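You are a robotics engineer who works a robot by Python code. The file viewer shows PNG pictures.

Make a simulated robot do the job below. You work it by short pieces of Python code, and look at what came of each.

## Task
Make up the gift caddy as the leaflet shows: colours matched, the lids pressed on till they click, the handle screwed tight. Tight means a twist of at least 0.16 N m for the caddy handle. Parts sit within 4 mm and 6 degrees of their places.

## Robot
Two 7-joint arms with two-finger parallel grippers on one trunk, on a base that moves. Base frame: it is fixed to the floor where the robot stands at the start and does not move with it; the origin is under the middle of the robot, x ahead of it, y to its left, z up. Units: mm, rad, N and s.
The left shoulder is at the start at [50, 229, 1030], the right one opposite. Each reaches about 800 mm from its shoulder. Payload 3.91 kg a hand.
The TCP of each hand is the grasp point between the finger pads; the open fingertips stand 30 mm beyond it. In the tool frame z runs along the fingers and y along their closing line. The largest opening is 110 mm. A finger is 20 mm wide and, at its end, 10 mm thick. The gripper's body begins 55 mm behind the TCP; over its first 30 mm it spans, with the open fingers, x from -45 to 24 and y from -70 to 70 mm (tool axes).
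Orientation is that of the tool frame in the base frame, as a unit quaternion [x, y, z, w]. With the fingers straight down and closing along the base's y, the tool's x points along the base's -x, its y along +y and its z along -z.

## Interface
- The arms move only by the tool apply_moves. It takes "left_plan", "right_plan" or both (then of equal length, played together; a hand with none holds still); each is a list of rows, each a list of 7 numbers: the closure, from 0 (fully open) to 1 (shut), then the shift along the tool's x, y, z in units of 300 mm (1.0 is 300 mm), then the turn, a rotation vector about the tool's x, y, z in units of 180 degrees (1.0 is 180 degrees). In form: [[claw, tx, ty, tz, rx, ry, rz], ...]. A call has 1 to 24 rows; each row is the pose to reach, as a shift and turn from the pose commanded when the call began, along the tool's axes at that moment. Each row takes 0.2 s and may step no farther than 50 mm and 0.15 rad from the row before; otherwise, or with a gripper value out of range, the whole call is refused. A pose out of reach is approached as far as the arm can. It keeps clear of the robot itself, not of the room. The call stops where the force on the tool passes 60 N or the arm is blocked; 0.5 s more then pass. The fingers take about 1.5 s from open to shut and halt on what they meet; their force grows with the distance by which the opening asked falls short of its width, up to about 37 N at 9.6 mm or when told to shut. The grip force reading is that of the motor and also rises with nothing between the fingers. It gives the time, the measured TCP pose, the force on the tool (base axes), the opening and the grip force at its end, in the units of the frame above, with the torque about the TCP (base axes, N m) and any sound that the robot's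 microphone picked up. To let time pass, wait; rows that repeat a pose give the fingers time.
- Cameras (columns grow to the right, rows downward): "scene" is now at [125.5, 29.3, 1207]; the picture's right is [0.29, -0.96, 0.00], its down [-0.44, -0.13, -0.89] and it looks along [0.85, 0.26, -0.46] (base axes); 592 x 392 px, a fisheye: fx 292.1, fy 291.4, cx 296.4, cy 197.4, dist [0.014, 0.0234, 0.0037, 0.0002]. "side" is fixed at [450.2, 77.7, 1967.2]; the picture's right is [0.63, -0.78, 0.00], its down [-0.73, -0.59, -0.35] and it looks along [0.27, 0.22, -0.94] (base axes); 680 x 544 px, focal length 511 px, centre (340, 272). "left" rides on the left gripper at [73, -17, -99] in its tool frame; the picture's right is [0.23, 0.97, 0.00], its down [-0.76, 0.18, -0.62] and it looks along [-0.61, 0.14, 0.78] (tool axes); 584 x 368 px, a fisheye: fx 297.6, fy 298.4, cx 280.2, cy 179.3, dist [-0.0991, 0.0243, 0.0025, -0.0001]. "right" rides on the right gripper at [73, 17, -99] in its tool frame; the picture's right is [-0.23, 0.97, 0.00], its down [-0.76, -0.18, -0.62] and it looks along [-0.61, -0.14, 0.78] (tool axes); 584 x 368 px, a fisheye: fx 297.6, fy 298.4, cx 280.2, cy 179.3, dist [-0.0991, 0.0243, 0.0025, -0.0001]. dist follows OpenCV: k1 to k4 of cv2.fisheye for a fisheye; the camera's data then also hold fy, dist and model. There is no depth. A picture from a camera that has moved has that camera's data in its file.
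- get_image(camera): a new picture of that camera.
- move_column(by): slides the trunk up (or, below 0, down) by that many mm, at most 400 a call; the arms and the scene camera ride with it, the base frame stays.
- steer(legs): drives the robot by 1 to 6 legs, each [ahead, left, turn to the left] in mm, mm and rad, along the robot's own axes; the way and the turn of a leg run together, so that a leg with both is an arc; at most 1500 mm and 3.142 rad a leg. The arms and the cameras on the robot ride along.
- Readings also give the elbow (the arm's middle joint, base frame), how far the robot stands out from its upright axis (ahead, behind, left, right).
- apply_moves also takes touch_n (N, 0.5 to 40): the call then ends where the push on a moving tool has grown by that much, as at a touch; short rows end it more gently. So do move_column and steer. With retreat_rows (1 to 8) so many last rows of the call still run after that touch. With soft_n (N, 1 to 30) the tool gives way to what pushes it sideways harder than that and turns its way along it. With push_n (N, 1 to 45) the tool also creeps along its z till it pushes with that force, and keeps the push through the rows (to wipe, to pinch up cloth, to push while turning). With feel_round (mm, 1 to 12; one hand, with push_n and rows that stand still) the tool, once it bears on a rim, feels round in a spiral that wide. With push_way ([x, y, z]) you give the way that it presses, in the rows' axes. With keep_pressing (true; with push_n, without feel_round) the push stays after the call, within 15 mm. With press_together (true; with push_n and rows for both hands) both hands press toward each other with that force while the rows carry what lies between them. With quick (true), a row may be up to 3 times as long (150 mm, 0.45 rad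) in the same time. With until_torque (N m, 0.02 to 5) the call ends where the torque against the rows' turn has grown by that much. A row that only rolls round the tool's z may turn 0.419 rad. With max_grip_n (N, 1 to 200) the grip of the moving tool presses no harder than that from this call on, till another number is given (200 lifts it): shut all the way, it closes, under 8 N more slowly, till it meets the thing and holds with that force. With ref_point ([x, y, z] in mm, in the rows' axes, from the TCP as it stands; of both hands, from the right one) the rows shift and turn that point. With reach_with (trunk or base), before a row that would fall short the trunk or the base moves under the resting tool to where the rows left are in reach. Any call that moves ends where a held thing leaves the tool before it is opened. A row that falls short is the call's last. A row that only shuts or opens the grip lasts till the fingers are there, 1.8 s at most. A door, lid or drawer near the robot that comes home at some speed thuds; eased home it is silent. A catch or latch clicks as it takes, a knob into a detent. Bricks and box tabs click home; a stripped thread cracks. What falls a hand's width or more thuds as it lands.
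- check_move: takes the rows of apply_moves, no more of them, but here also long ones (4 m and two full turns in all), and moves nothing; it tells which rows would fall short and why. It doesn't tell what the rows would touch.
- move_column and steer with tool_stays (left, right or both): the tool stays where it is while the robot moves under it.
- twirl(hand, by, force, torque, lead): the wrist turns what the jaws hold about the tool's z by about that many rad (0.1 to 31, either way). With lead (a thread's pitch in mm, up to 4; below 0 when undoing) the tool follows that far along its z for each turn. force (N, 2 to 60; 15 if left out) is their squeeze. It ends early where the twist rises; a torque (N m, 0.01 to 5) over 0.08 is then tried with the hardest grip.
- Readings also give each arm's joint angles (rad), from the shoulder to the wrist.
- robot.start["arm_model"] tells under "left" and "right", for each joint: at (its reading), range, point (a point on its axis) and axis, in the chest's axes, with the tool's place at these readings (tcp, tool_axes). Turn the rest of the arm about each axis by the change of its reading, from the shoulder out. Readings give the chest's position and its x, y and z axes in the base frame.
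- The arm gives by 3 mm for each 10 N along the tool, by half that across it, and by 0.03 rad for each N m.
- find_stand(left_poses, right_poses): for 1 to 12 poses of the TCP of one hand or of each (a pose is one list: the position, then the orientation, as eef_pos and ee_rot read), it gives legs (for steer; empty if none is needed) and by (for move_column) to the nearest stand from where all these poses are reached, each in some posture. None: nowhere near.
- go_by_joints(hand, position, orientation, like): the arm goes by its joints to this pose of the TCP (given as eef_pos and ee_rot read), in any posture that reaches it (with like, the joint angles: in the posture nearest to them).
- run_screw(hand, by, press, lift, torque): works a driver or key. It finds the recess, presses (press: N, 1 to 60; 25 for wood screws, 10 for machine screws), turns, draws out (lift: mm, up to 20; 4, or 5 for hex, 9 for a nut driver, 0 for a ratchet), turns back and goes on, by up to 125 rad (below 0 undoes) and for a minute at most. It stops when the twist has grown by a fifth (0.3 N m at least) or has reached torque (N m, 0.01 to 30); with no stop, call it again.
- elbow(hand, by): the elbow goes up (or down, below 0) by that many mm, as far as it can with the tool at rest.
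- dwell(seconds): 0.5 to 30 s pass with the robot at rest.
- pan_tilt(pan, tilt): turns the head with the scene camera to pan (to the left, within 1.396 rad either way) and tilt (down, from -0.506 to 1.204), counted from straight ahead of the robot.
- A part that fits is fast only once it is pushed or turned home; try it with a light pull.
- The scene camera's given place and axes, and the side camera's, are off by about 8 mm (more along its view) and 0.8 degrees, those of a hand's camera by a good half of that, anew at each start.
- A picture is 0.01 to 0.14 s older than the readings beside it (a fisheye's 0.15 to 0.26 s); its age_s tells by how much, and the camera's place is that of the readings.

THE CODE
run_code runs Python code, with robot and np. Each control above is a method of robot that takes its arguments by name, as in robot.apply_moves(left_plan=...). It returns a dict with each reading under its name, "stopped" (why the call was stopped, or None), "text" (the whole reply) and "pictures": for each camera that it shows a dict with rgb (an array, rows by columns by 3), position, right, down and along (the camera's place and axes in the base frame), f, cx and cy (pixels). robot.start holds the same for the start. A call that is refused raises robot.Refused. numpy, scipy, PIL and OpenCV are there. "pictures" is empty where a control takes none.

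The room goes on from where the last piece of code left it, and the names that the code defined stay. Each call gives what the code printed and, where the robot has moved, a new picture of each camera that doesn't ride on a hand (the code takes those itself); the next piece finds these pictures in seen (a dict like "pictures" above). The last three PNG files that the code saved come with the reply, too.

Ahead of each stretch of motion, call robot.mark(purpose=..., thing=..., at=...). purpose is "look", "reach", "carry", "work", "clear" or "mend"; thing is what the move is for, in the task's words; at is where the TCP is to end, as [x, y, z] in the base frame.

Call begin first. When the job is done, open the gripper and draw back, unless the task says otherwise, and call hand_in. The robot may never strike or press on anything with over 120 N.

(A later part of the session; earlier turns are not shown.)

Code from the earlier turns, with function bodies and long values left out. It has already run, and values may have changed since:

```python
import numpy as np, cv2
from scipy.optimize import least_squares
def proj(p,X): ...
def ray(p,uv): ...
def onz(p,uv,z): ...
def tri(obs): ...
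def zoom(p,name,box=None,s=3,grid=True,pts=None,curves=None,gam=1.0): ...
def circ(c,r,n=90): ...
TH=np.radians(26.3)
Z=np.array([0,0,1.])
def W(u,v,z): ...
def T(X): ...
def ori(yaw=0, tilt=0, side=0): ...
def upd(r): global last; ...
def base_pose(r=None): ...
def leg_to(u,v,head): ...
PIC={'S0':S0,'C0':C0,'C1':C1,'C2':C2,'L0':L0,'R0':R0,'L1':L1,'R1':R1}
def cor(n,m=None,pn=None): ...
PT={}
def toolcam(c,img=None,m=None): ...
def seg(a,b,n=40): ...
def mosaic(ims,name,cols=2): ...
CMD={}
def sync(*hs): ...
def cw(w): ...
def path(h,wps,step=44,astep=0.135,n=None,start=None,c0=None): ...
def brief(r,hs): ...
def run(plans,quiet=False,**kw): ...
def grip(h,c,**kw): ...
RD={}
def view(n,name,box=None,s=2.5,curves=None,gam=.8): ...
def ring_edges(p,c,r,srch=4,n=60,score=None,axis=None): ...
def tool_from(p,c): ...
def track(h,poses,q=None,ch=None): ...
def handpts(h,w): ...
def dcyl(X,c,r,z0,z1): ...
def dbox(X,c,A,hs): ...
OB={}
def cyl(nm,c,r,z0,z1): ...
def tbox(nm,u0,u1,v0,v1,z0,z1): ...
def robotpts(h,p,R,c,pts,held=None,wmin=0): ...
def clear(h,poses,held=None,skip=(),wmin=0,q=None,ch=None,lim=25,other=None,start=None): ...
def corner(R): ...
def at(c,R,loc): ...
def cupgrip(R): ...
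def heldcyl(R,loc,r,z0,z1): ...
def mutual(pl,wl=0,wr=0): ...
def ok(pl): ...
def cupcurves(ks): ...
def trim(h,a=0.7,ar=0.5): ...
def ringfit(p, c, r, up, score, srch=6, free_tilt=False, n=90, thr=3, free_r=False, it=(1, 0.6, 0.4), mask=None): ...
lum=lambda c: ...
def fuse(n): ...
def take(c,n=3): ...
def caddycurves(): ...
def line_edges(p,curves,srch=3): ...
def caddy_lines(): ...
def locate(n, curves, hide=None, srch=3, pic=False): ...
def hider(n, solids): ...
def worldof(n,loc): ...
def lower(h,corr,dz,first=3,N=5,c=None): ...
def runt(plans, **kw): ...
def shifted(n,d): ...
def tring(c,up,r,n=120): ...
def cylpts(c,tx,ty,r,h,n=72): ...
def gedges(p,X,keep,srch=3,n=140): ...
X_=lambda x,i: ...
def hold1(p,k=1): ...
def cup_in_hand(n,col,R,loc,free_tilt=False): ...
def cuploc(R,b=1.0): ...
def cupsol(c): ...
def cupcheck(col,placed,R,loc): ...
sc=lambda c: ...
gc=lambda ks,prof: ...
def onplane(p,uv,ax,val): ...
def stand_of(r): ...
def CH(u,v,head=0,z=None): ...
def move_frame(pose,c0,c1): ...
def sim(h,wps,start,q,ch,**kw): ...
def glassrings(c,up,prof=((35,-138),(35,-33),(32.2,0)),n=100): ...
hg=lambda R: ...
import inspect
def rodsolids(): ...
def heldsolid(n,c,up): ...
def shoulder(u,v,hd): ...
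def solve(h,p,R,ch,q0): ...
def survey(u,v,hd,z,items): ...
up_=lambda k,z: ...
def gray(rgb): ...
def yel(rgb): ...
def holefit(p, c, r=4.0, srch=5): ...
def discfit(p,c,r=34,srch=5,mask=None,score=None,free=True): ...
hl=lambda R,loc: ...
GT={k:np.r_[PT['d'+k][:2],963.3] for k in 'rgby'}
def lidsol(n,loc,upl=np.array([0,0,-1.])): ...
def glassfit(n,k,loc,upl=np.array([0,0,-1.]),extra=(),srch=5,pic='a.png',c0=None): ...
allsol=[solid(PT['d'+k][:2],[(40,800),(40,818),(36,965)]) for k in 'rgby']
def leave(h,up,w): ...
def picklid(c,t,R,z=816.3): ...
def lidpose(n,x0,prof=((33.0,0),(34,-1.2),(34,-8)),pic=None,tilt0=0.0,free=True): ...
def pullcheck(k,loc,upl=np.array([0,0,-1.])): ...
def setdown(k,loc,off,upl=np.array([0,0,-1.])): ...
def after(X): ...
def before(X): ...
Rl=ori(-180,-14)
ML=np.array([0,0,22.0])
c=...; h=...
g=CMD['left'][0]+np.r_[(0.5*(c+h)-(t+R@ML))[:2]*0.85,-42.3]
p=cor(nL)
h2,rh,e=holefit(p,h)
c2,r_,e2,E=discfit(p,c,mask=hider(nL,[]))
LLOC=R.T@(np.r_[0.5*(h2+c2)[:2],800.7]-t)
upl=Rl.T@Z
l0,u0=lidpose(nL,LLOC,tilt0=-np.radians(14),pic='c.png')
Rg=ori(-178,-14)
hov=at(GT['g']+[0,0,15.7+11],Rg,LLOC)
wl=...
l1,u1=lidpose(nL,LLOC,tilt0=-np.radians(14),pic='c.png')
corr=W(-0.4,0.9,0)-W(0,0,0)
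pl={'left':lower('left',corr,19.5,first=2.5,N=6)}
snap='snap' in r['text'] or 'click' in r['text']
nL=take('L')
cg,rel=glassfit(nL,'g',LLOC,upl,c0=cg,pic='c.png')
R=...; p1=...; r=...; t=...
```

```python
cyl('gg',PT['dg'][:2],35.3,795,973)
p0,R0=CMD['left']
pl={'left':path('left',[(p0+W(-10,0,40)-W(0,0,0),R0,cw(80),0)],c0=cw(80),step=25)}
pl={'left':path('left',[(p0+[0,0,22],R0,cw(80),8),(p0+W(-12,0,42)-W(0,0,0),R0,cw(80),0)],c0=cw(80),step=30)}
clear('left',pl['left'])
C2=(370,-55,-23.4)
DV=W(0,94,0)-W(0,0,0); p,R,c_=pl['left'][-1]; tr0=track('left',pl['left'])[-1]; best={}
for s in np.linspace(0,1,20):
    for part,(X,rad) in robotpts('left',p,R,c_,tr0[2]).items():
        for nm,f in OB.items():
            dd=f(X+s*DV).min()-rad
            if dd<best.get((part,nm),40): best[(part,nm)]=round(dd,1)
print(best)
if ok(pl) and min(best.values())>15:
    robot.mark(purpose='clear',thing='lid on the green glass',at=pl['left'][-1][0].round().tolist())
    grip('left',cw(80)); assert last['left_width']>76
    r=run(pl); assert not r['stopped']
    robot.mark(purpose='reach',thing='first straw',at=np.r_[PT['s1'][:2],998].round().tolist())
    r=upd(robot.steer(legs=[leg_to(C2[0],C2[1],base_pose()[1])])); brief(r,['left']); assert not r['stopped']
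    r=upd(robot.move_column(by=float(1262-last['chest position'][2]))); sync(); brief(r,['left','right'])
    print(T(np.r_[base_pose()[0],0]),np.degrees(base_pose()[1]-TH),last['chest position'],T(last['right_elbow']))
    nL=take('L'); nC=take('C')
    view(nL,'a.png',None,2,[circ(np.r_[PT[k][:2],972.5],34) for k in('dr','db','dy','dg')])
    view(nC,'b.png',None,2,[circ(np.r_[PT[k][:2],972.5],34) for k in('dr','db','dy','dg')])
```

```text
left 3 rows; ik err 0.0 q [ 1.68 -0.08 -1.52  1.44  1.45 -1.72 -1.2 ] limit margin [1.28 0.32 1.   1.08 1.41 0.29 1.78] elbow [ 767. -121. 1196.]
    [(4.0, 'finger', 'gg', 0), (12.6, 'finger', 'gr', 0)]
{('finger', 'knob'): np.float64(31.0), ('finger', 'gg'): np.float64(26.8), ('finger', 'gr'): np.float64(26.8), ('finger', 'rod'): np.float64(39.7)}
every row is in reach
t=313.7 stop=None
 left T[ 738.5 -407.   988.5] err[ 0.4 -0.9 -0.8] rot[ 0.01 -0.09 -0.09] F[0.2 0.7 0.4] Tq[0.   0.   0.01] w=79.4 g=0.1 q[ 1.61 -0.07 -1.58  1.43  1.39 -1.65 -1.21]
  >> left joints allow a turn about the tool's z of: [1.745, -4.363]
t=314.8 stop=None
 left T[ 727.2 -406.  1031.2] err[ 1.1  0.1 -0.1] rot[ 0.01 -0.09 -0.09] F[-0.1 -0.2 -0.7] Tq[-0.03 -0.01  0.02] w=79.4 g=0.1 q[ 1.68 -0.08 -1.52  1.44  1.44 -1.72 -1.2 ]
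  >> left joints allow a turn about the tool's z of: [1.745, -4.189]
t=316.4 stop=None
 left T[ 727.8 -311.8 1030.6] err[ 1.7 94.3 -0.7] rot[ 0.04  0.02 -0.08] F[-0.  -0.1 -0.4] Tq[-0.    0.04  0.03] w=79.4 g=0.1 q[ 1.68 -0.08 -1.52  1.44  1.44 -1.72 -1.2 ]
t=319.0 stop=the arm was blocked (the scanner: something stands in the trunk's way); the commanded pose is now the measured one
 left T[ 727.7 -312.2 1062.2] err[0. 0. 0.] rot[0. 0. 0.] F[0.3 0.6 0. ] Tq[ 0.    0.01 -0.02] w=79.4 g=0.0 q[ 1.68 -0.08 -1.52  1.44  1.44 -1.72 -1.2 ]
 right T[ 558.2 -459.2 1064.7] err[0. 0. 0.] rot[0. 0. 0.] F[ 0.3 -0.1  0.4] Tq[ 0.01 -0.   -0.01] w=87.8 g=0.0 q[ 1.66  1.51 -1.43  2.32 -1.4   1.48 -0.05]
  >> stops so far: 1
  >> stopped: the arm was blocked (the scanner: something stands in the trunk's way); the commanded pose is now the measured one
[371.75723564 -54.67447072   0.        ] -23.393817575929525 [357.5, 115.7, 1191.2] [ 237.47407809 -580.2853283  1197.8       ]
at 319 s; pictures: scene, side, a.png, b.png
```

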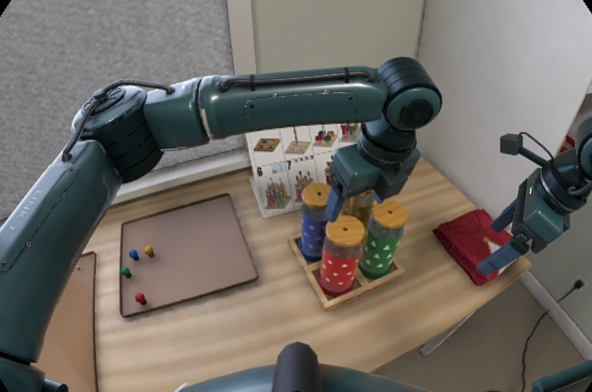

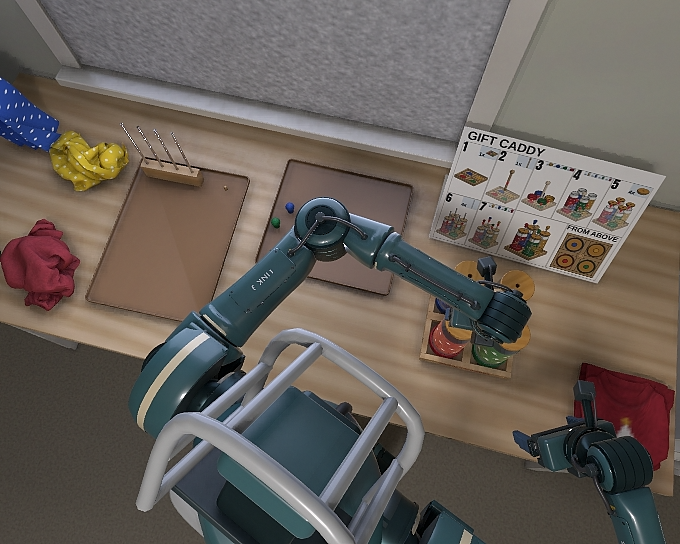

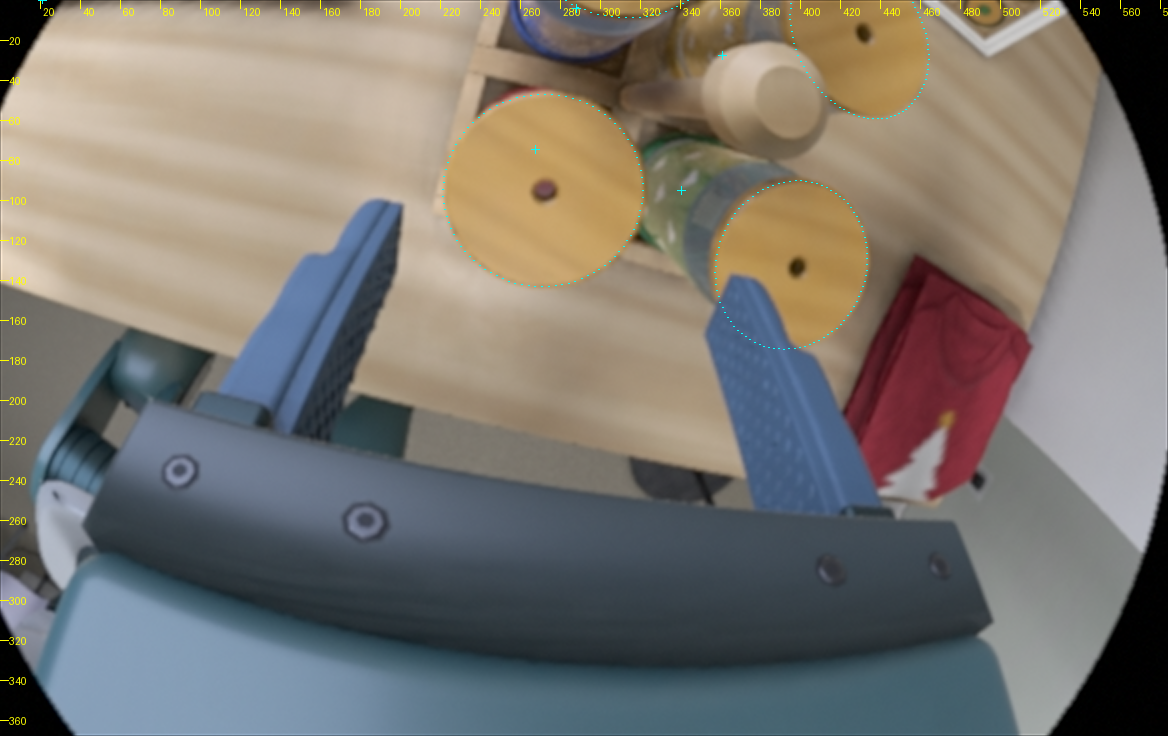

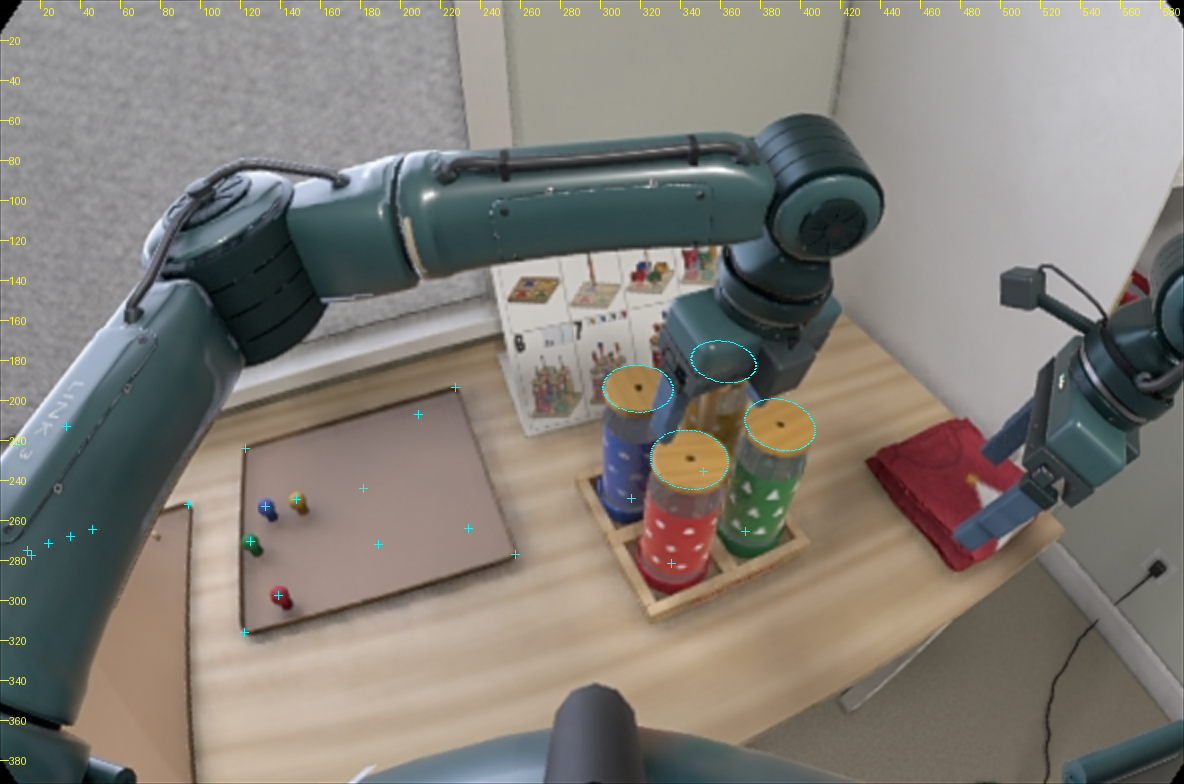

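```python
print(r['text'])
nR=take('R')
zoom(cor(nR),'a.png',None,2,gam=.6)
s=robot.get_image(camera='side'); 
zoom(cor(nL),'b.png',(0,140,260,368),4.5,gam=.55)
zoom(cor('R33'),'c.png',(0,60,220,368),3.4,gam=.55)
```

```text
time_s: 319.0
left_eef_pos: [790.7, 42.5, 1062.2]
left_ee_rot: [0.963, 0.242, 0.118, -0.03]
left_contact_force: [0.0, 0.7, 0.0]
left_wrist_torque: [0.0, 0.01, -0.02]
left_width: 79.4
left_finger_force: 0.0
left_joint angles: [1.679, -0.08, -1.517, 1.442, 1.443, -1.723, -1.196]
left_elbow: [702.7, 319.2, 1228.0]
right_eef_pos: [703.9, -164.3, 1064.7]
right_ee_rot: [0.887, 0.443, 0.114, -0.057]
right_contact_force: [0.3, 0.0, 0.4]
right_wrist_torque: [0.01, 0.0, -0.01]
right_width: 87.8
right_finger_force: 0.0
right_joint angles: [1.66, 1.513, -1.433, 2.323, -1.398, 1.475, -0.051]
right_elbow: [470.0, -415.0, 1197.8]
trunk travel left (down, up): [-412.0, 91.0]
robot x, y, heading: [357.4, 116.6, 0.053]
stands out: [487.0, 295.0, 295.0, 600.0]
chest position: [357.5, 115.7, 1191.2]
chest axes: [[0.9987, 0.0507, 0.0], [-0.0507, 0.9987, 0.0], [0.0001, 0.0, 1.0]]
head pan, tilt: [0.0, 0.752]
stops so far: 1
stopped: the arm was blocked (the scanner: something stands in the trunk's way); the commanded pose is now the measured one
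at 319 s; pictures: a.png, b.png, c.png
```

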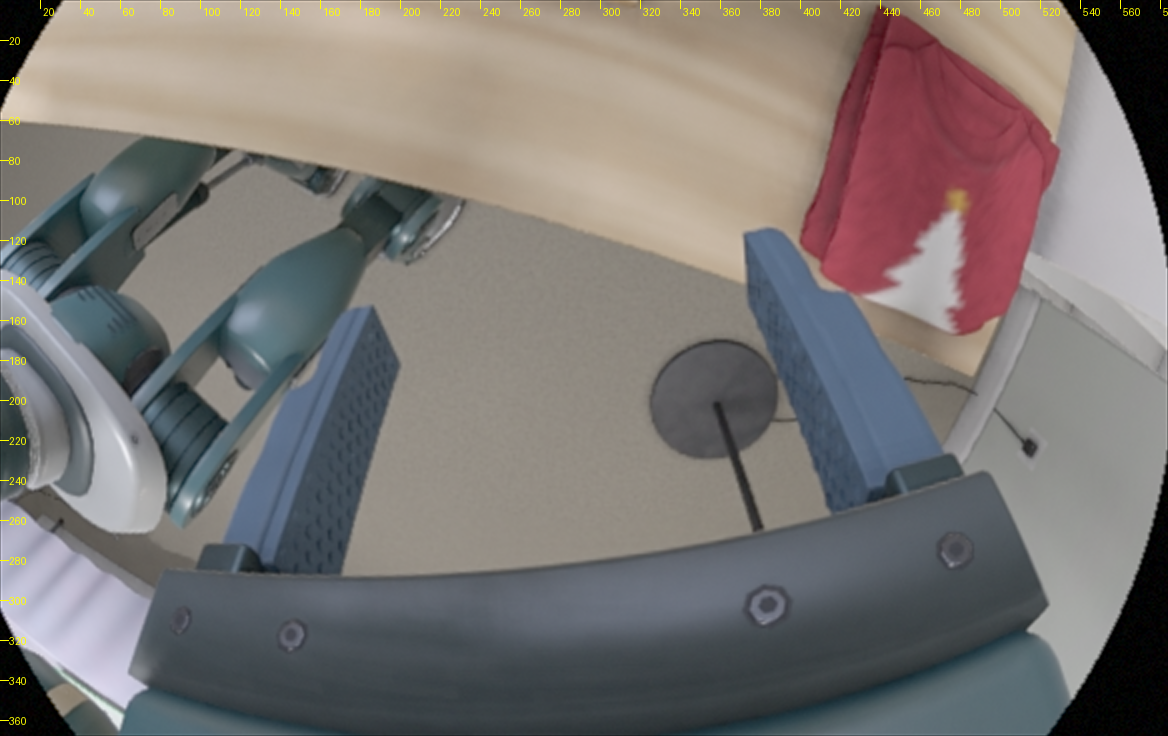

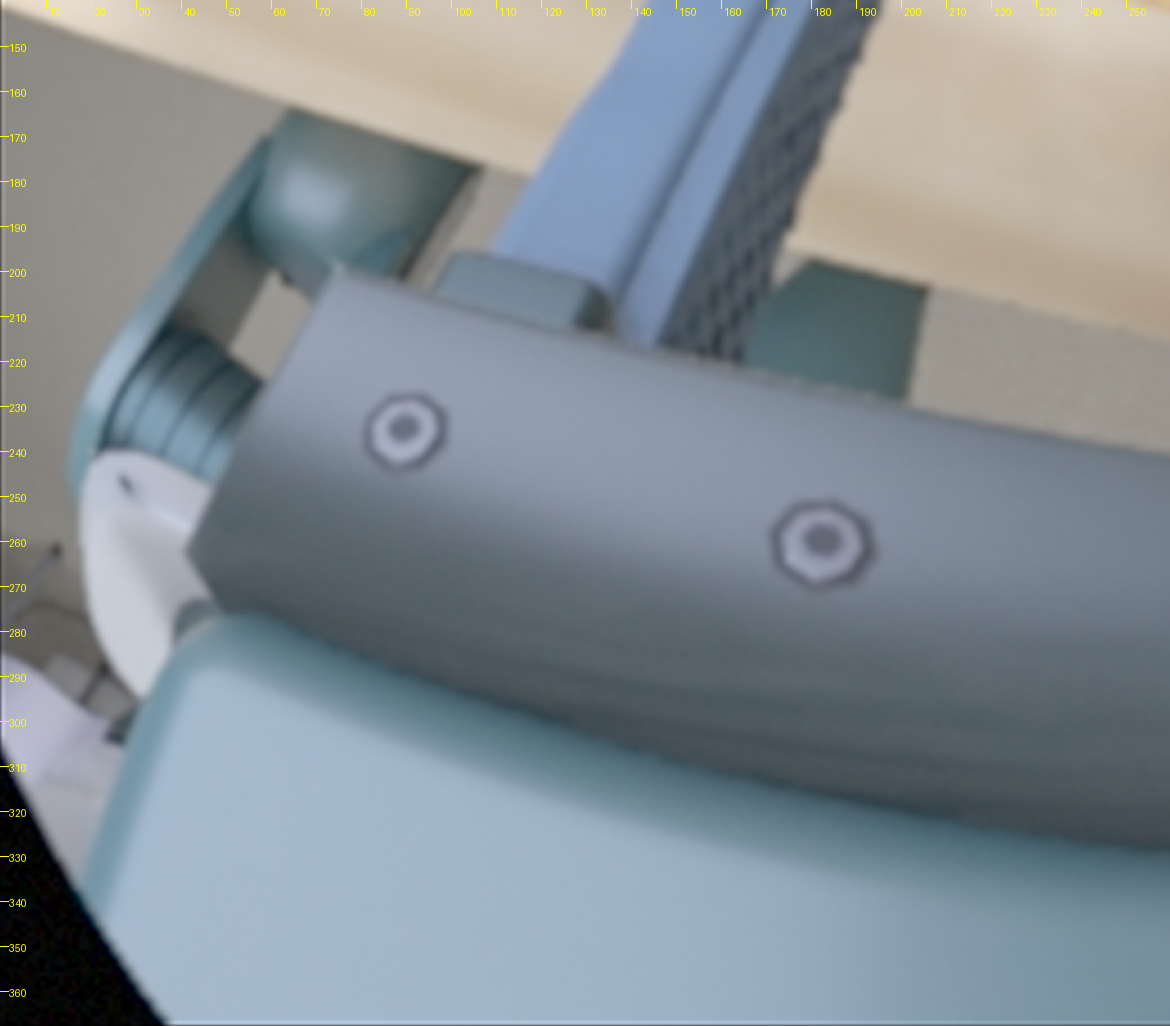

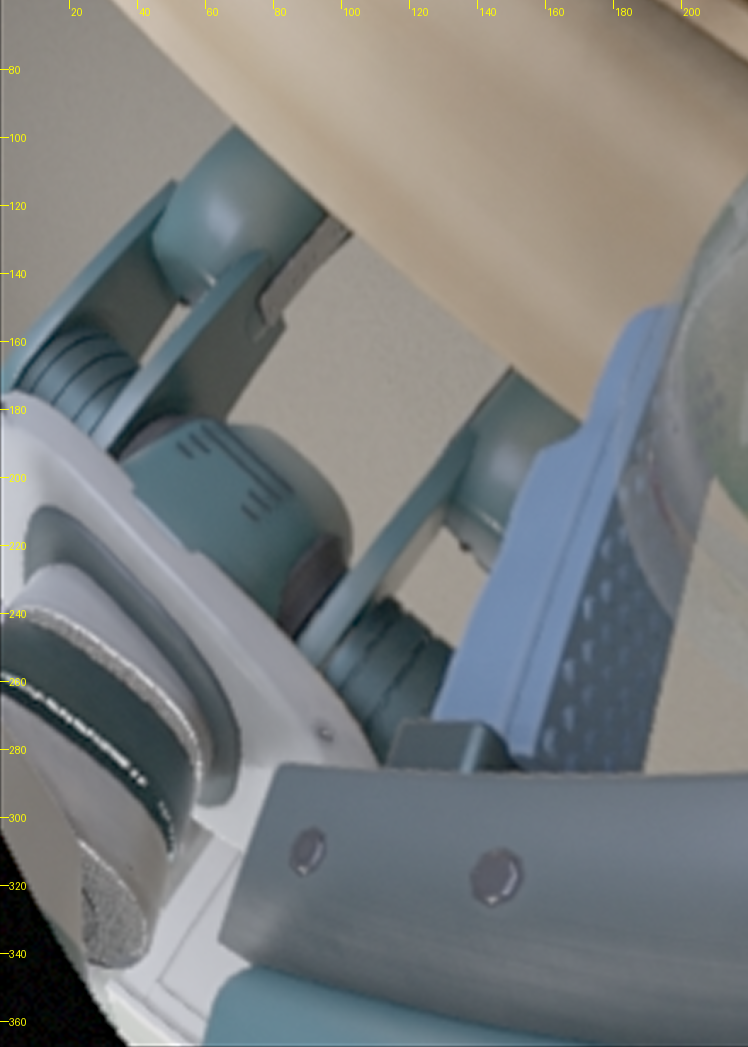

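```python
for n in list(RD)[-62::3]:
    r_=RD[n]; print(n,r_['time_s'],'chest z',r_['chest position'][2],'L',T(r_['left_eef_pos']).round(),'R',T(r_['right_eef_pos']).round())
pR,pL_=cor(nR),cor(nL)
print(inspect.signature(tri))
SL=np.array([0,0,15.])
S0=shoulder(371.8,-54.7,-23.4); print(S0)
def radial(X,dl=5): t=T(X); return -180+np.degrees(np.arctan2(t[1]-S0[1],t[0]-S0[0]))+dl
for nm,X,tilt,ex in(('yellow',up_('dy',1179),-20,0),('yellow+8',up_('dy',1179),-20,8),('yellow+20',up_('dy',1179),-20,20),('green',up_('dg',1185),-20,8),('s4',up_('s4',1045),-20,8)):
    R=ori(radial(X),tilt); dr=T(X)[:2]-S0; dr/=np.linalg.norm(dr); X=X+W(*(dr*ex),0)-W(0,0,0)
    print(nm,end=': '); ok({'left':path('left',[(at(X,R,SL),R,0.8,0)])})
```

```text
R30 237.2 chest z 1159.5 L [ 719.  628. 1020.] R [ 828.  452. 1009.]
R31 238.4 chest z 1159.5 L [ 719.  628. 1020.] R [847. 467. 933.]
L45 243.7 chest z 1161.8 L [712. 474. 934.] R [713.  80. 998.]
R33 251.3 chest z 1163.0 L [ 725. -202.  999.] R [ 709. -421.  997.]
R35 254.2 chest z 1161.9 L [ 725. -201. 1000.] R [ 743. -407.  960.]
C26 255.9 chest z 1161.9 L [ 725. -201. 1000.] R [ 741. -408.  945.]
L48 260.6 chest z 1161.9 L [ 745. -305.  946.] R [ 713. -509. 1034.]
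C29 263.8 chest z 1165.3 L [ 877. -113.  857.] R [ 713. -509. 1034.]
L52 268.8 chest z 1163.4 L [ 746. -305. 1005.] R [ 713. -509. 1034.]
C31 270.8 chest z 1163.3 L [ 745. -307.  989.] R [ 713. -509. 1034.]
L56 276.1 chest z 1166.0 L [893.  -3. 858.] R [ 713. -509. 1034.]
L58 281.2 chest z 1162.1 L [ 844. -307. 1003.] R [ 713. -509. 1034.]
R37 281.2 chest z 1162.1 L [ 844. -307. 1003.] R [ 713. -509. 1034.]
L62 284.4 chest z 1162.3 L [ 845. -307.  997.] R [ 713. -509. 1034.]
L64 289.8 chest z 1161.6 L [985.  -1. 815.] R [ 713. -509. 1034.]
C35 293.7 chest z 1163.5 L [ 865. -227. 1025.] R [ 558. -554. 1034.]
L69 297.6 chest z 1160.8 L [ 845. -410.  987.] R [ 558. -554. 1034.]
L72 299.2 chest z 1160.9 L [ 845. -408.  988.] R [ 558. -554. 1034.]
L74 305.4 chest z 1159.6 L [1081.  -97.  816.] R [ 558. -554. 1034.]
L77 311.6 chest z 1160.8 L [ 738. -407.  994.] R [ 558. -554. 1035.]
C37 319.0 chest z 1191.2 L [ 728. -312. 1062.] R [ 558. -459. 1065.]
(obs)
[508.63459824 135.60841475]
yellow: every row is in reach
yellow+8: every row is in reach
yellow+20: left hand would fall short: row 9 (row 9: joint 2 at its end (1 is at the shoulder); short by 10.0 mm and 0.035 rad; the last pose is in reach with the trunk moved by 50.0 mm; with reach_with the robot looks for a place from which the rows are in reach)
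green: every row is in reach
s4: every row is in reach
at 319 s; pictures: scene, side
```

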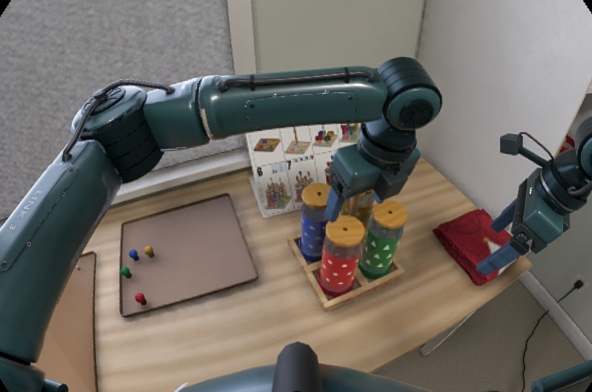

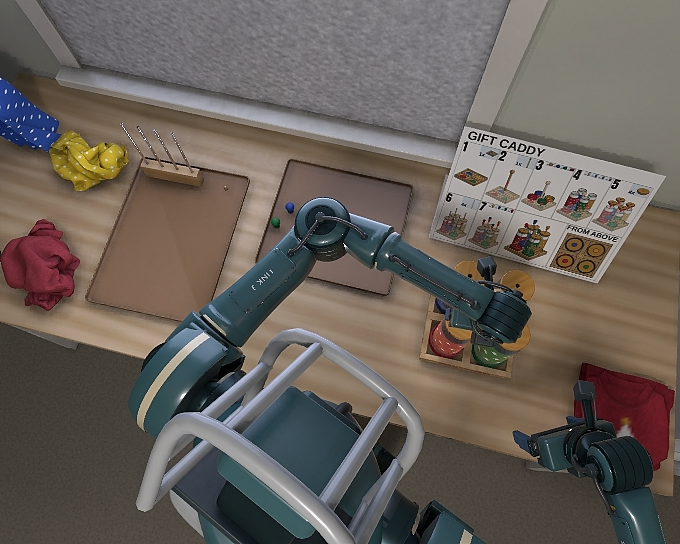

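```python
TS=-20.5
def strawpre(k,dl=5):
    R=ori(radial(PT[k],dl),TS); return at(np.r_[PT[k][:2],984.5+44],R,SL),R
pre,Rs=strawpre('s1')
pl={'left':path('left',[(pre+W(-25,-60,12)-W(0,0,0),Rs,cw(26),40),(pre,Rs,cw(24),0)],step=48)}
clear('left',pl['left']+[(pre-[0,0,44],Rs,cw(20))],lim=40)
if ok(pl):
    r=run(pl); print(last['chest position'])
    nL=take('L'); nC=take('C'); p=cor(nL)
    view(nL,'a.png',None,2)
    zoom(p,'b.png',(215,60,335,180),9,curves=[proj(p,circ(PT[k],3,24)) for k in('s1','s2')]+[proj(p,circ(PT[k],3.5,24)) for k in('f1','f2')])
```

```text
left 19 rows; ik err 0.0 q [ 1.57  1.5  -1.61  1.32  1.32 -1.27 -2.33] limit margin [1.29 0.36 0.95 0.41 1.41 0.25 0.64] elbow [ 669.  401. 1190.]
    [(6.5, 'finger', 's1', 18), (9.8, 'finger', 's2', 18), (23.7, 'finger', 'knob', 0)]
every row is in reach
t=323.0 stop=None
 left T[1023.1  387.6 1040.3] err[ 0.4 -0.3 -2.3] rot[-0.28 -0.12 -0.08] F[ 0.3 -0.5  0.5] Tq[-0.01  0.   -0.03] w=24.0 g=0.0 q[ 1.52  1.49 -1.42  1.31  1.3  -1.4  -2.37]
  >> left joints allow a turn about the tool's z of: [0.524, -5.236]
  >> stops so far: 1
[357.4, 115.7, 1190.9]
at 323 s; pictures: scene, side, a.png, b.png
```

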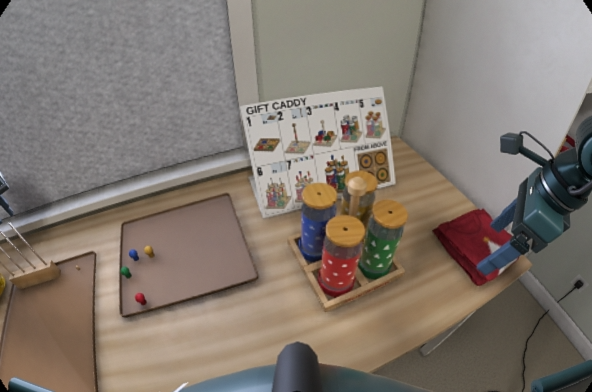

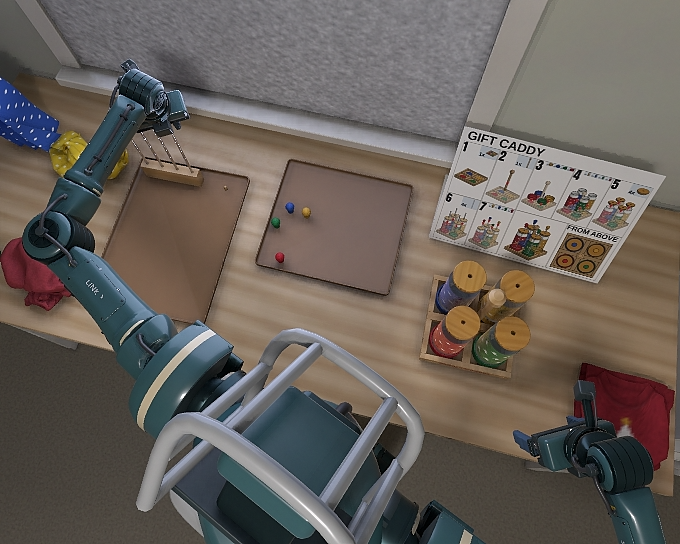

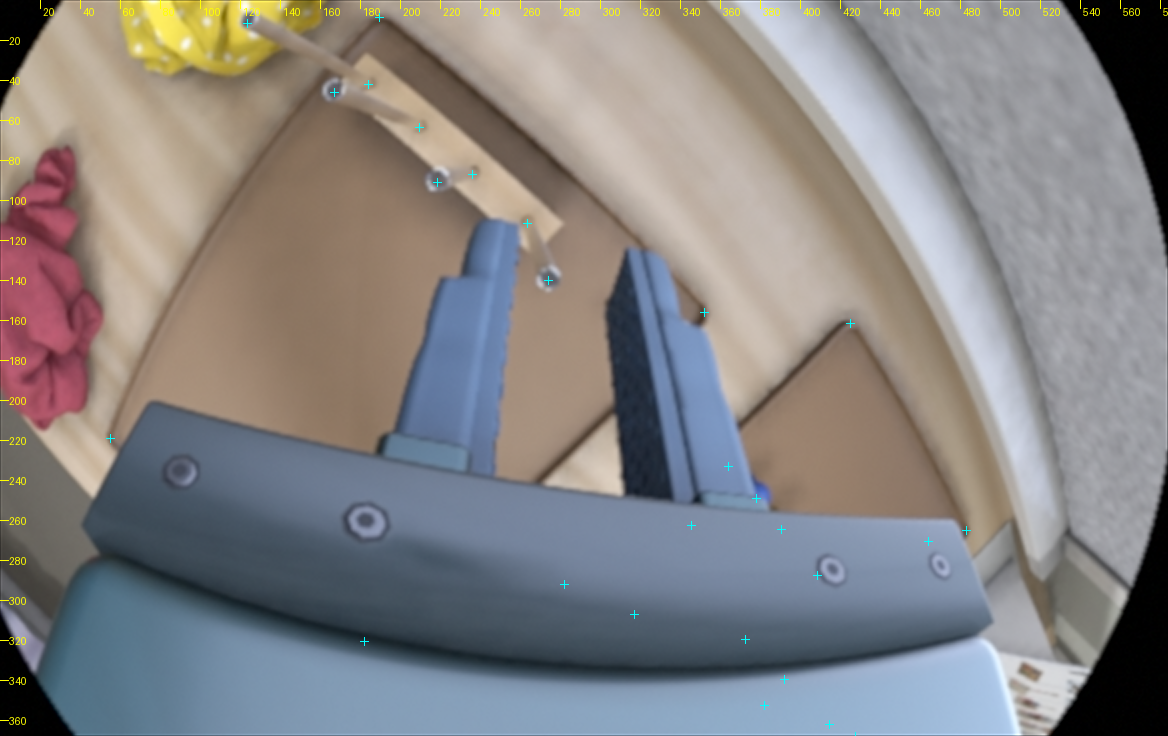

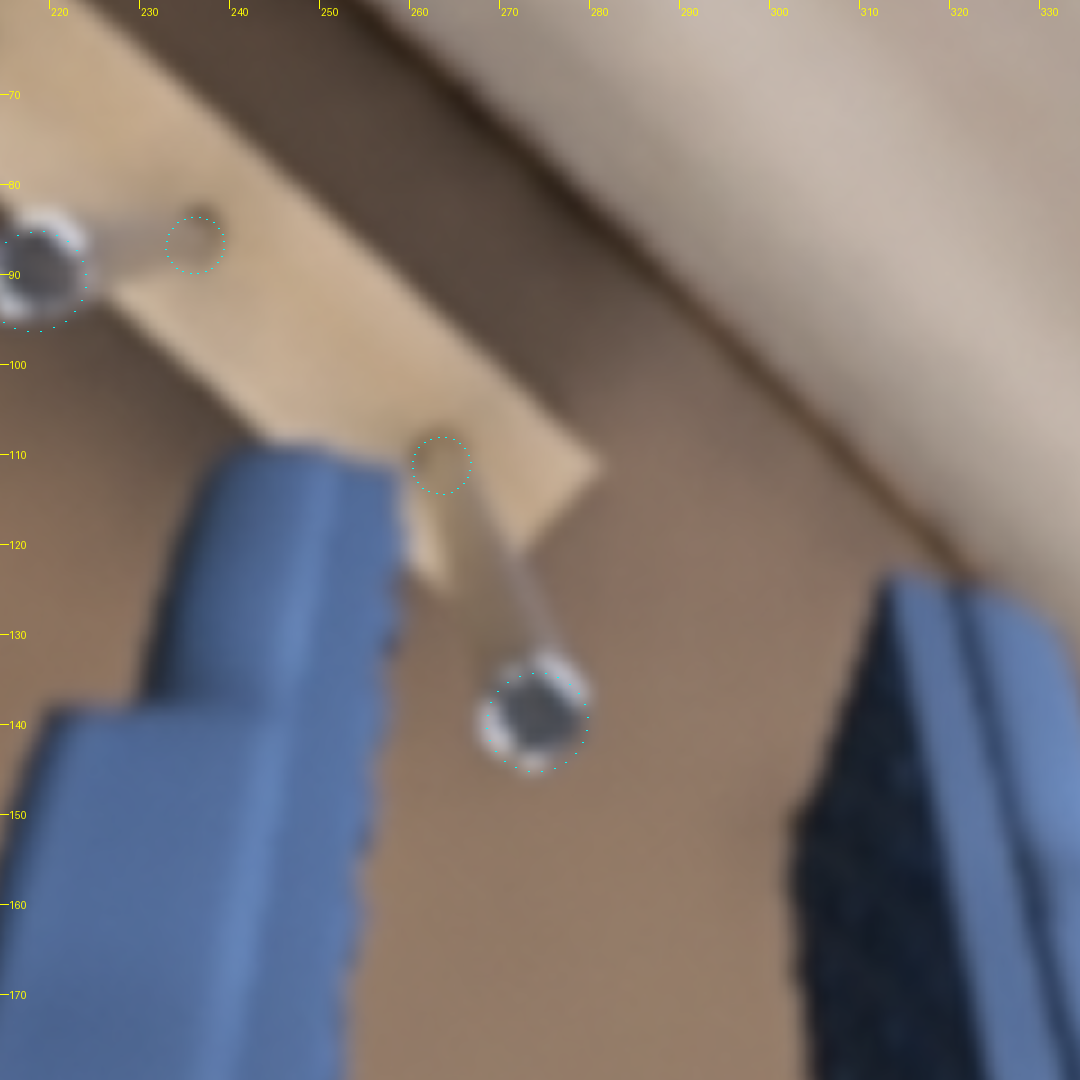

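```python
def strawtop(n,X,r=2.3):
    p=cor(n); c=np.array(X,float)
    for sr in(3,2,1.5):
        E,g,ci,co,ok_=ring_edges(p,c,r,sr,40,lambda a:-a.mean(-1)); ok_&=g>0.15*g.max()
        Xe=onz(p,E[ok_],c[2]); f=lambda y:np.r_[np.linalg.norm(Xe[:,:2]-y[:2],axis=1)-y[2],2*(y[2]-r)]
        s=least_squares(f,np.r_[c[:2],r],loss='cauchy',f_scale=0.15); c[:2]=s.x[:2]
    return c,s.x[2],np.median(abs(s.fun)),E[ok_]
TS=-16
SL=np.array([1.0,0,15.])
st,r_,e,E=strawtop(nL,PT['s1']); t,R=tool_from(cor(nL),'L'); print(T(st).round(2),r_,e,'cmd-tool',T(CMD['left'][0]-t).round(2))
Rs=ori(radial(PT['s1'],5),TS)
g=at(np.r_[st[:2],984.5],Rs,SL)+0.7*(CMD['left'][0]-t)
pl={'left':path('left',[(g,Rs,cw(18),0)],step=18)}
clear('left',pl['left'])
if ok(pl):
    r=run(pl); assert not r['stopped']
    nL=take('L'); p=cor(nL); t,R=tool_from(p,'L')
    st,r_,e,E=strawtop(nL,st); print(T(st).round(2),r_,e,'top in tool',(R.T@(st-t)).round(2),'want',(SL+14*R.T@Z).round(2))
    zoom(p,'a.png',(215,60,335,190),8,pts=E,curves=[proj(p,circ(PT[k],3.5,24)) for k in('f1','f2')])
```

```text
[1027.62  390.91  998.51] 2.0269490275002355 0.06687417527254169 cmd-tool [-1.27  0.71  1.88]
left 4 rows; ik err 0.0 q [ 1.45  1.46 -1.46  1.23  1.37 -1.35 -2.4 ] limit margin [1.45 1.07 1.1  1.2  1.49 0.6  0.61] elbow [ 679.  395. 1187.]
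    [(5.1, 'finger', 's1', 3), (9.9, 'finger', 's2', 1)]
every row is in reach
t=324.2 stop=None
 left T[1022.6  388.8  998.3] err[ 0.3  0.1 -1.7] rot[-0.1  -0.12 -0.02] F[0.2 0.4 0.6] Tq[ 0.03 -0.03  0.  ] w=18.9 g=0.1 q[ 1.44  1.46 -1.45  1.23  1.38 -1.34 -2.4 ]
  >> left joints allow a turn about the tool's z of: [0.524, -5.411]
  >> stops so far: 1
[1028.42  391.68  998.51] 2.3745230646601274 0.0601560670934671 top in tool [5.81 0.79 1.34] want [4.86 0.04 1.54]
at 324 s; pictures: scene, side, a.png
```

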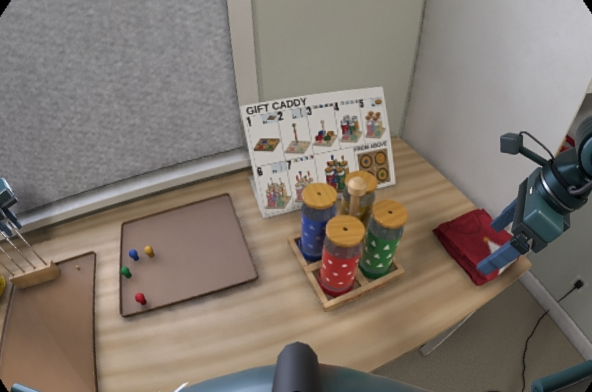

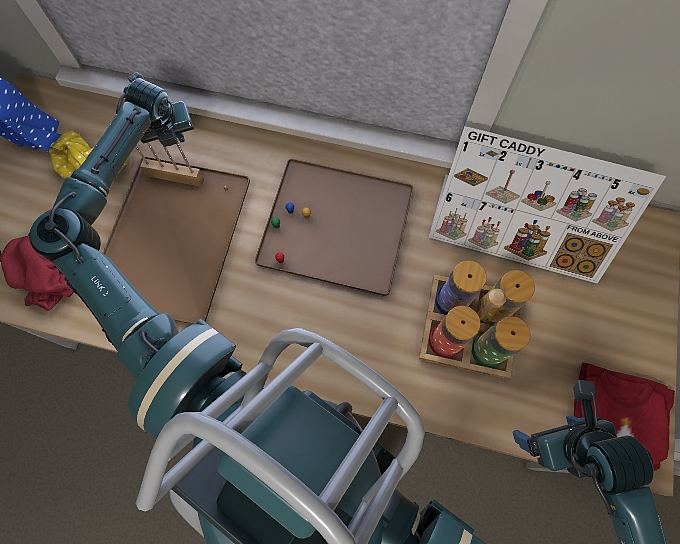

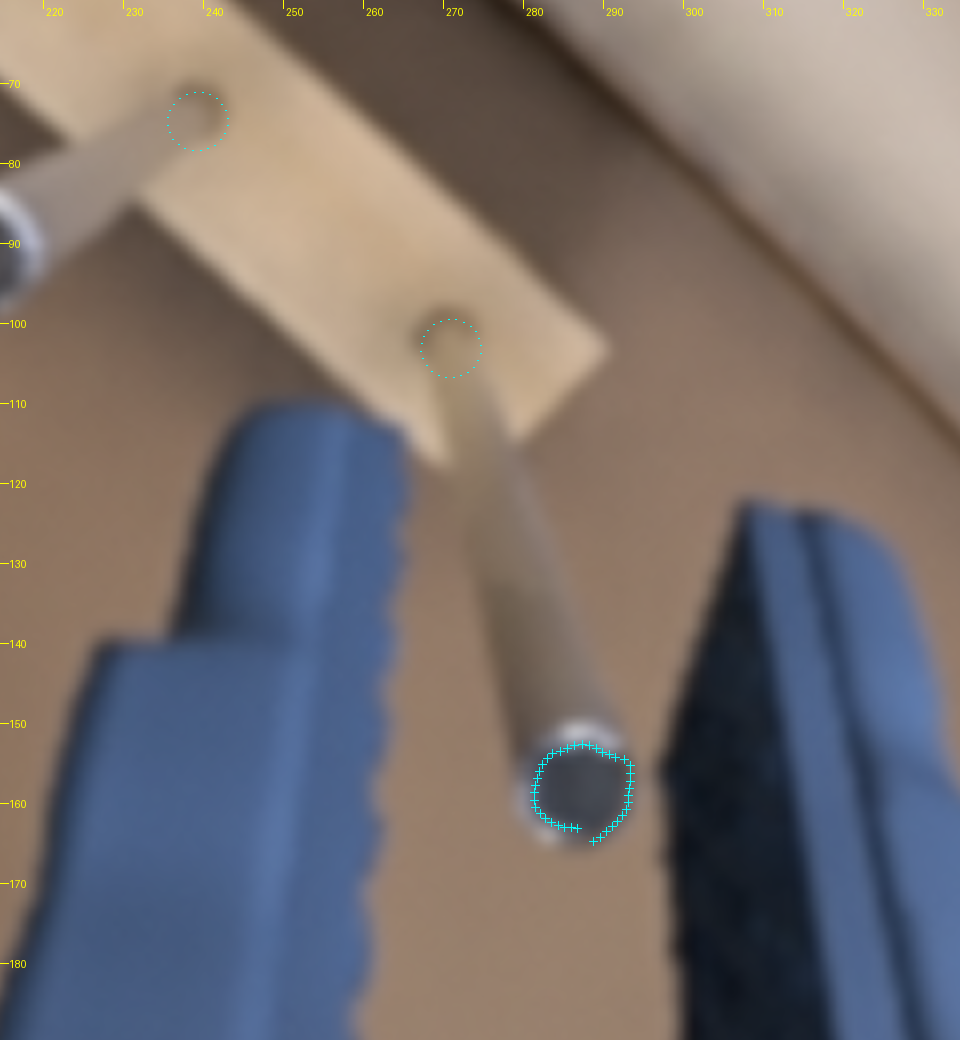

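```python
p0,R0=CMD['left']; p1=p0+R0@np.array([0.4,0.8,0])
r=run({'left':[(p1,R0,cw(12)),(p1,R0,1.0)]},max_grip_n=22); assert 3<last['left_width']<8
n0=take('L'); p=cor(n0); t,R=tool_from(p,'L'); st,r_,e,E=strawtop(n0,st); STOP=R.T@(st-t); print('top in tool',STOP.round(2))
a=zoom(p,None,(235,70,315,180),7,pts=E)
OB.pop('s1',None)
wl=[(p1+[0,0,64],R0,1.0,8),(p1+W(-22,-42,85)-W(0,0,0),R0,1.0,0)]
pl={'left':path('left',wl,step=26)}
if ok(pl):
    robot.mark(purpose='carry',thing='straw for the yellow glass',at=np.r_[PT['dy'][:2],1014].round().tolist())
    r=run(pl); assert not r['stopped']
    nL=take('L',8); tc=toolcam('L',PIC[nL]); dn=-(R0.T@Z)
    b=zoom(tc,None,(235,70,315,180),7,curves=[proj(tc,tring(STOP+213.5*dn,dn,3,16))])
    c=zoom(tc,None,(245,75,290,125),15,gam=1.3)
    mosaic([a,b,c],'a.png',3)
```

```text
t=325.6 stop=None
 left T[1023.   389.3  998.8] err[-0.1  1.1 -1.3] rot[-0.1  -0.12 -0.02] F[ 0.6  0.1 -0.3] Tq[ 0.01 -0.02  0.  ] w=5.0 g=23.6 q[ 1.44  1.46 -1.45  1.22  1.38 -1.34 -2.4 ]
  >> left joints allow a turn about the tool's z of: [0.524, -5.411]
  >> stops so far: 1
top in tool [4.84 0.42 1.32]
every row is in reach
t=327.2 stop=None
 left T[1001.7  344.6 1083.9] err[ 0.5 -1.7 -1.2] rot[-0.1  -0.12 -0.02] F[-0.1 -0.4 -0.5] Tq[-0.02 -0.    0.01] w=5.0 g=23.0 q[ 1.56  1.47 -1.31  1.41  1.32 -1.63 -2.29]
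  >> left joints allow a turn about the tool's z of: [0.698, -5.236]
  >> stops so far: 1
at 327 s; pictures: scene, side
```

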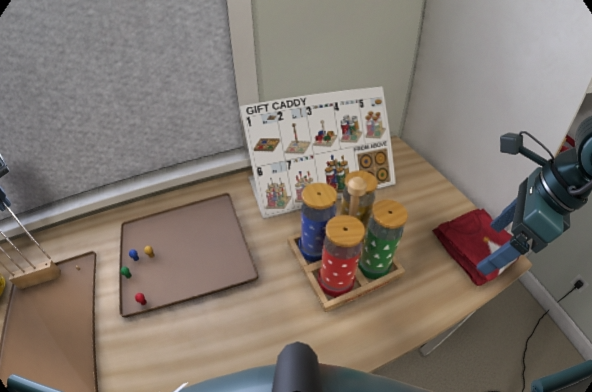

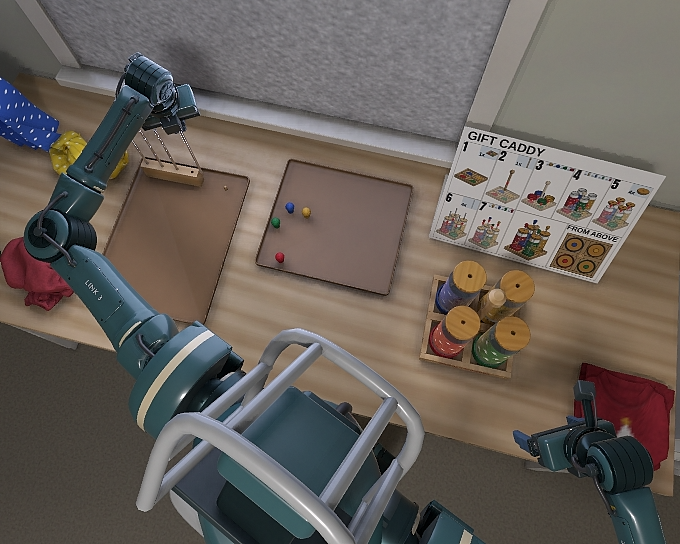

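```python
nL=take('L',10); tc=toolcam('L',PIC[nL])
zoom(tc,'a.png',(235,70,315,180),8,curves=[proj(tc,tring(STOP+213.5*dn,dn,3,16))])
def boost(p,box,name,s=16,pts=None,curves=None):
    q=dict(p); a=p['rgb'].astype(float); x0,y0,x1,y1=box; sub=a[y0:y1,x0:x1]; m=np.median(sub.reshape(-1,3),0)
    q['rgb']=np.clip((a-m)*4+128,0,255).astype(p['rgb'].dtype); return zoom(q,name,box,s,pts=pts,curves=curves)
boost(tc,(245,75,290,120),'b.png',20,curves=[proj(tc,tring(STOP+213.5*dn,dn,3,16))])
print(proj(tc,(STOP+213.5*dn)[None]),PIC[nL]['rgb'].dtype)
```

```text
[[269.5381359   95.79864009]] float32
at 327 s; pictures: a.png, b.png
```

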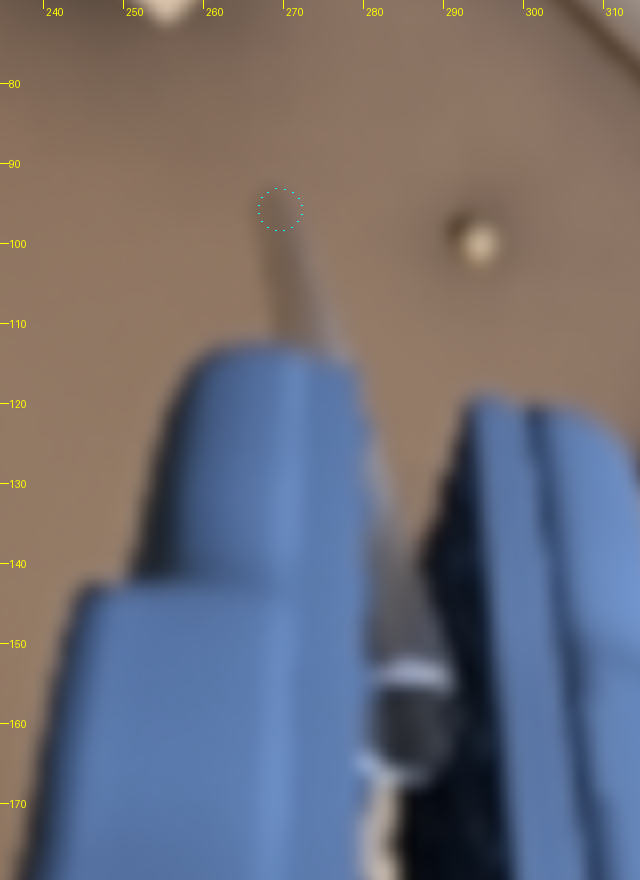

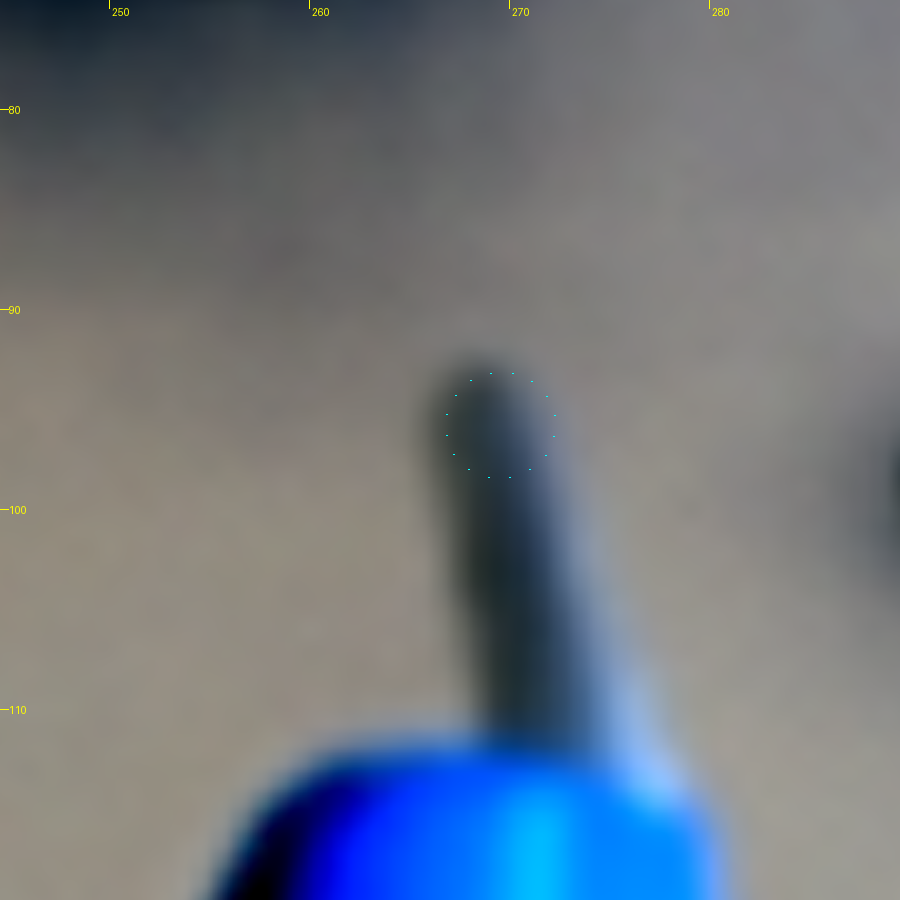

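```python
def tipfrom(uv,top,L=213.5):
    tc=toolcam('L'); D=ray(tc,np.array([uv],float))[0]; o=tc['position']-top; b=o@D; s=-b+np.sqrt(b*b-(o@o-L*L)); return tc['position']+s*D
TIP=tipfrom((269.2,95.4),STOP); print(TIP.round(2),(STOP+213.5*dn).round(2))
hs=lambda top,tip:seg(top,tip,30)
LID={k:np.r_[PT['d'+k][:2],972.5] for k in 'rgby'}
Ry=ori(radial(LID['y'],2),-18.3)
wl=[(at(W(940,120,935),ori(-175,-16),TIP),ori(-175,-16),1.0,120),(at(W(862,-215,992),ori(-217,-17),TIP),ori(-217,-17),1.0,60),(at(LID['y']+W(3,35,19)-W(0,0,0),Ry,TIP),Ry,1.0,15),(at(LID['y']+[0,0,9],Ry,TIP),Ry,1.0,0)]
pl={'left':path('left',wl,step=46)}
clear('left',pl['left'],hs(STOP,TIP),wmin=6,lim=40); mutual(pl,6,0); ok(pl)
```

```text
[-5.3660e+01 -3.0000e-02  2.0665e+02] [-54.01   0.42 206.55]
left 19 rows; ik err 0.0 q [ 1.85 -0.29 -1.29  0.61  1.46 -1.6  -2.8 ] limit margin [1.11 0.11 1.26 0.58 1.34 0.14 0.21] elbow [ 721.  -74. 1277.]
    [(8.5, 'held', 'gy', 18), (18.6, 'held', 'gb', 16), (37.5, 'held', 'knob', 16)]
between the arms (155, 'body', 'cam', 18)
every row is in reach
at 327 s; pictures: scene, side
```

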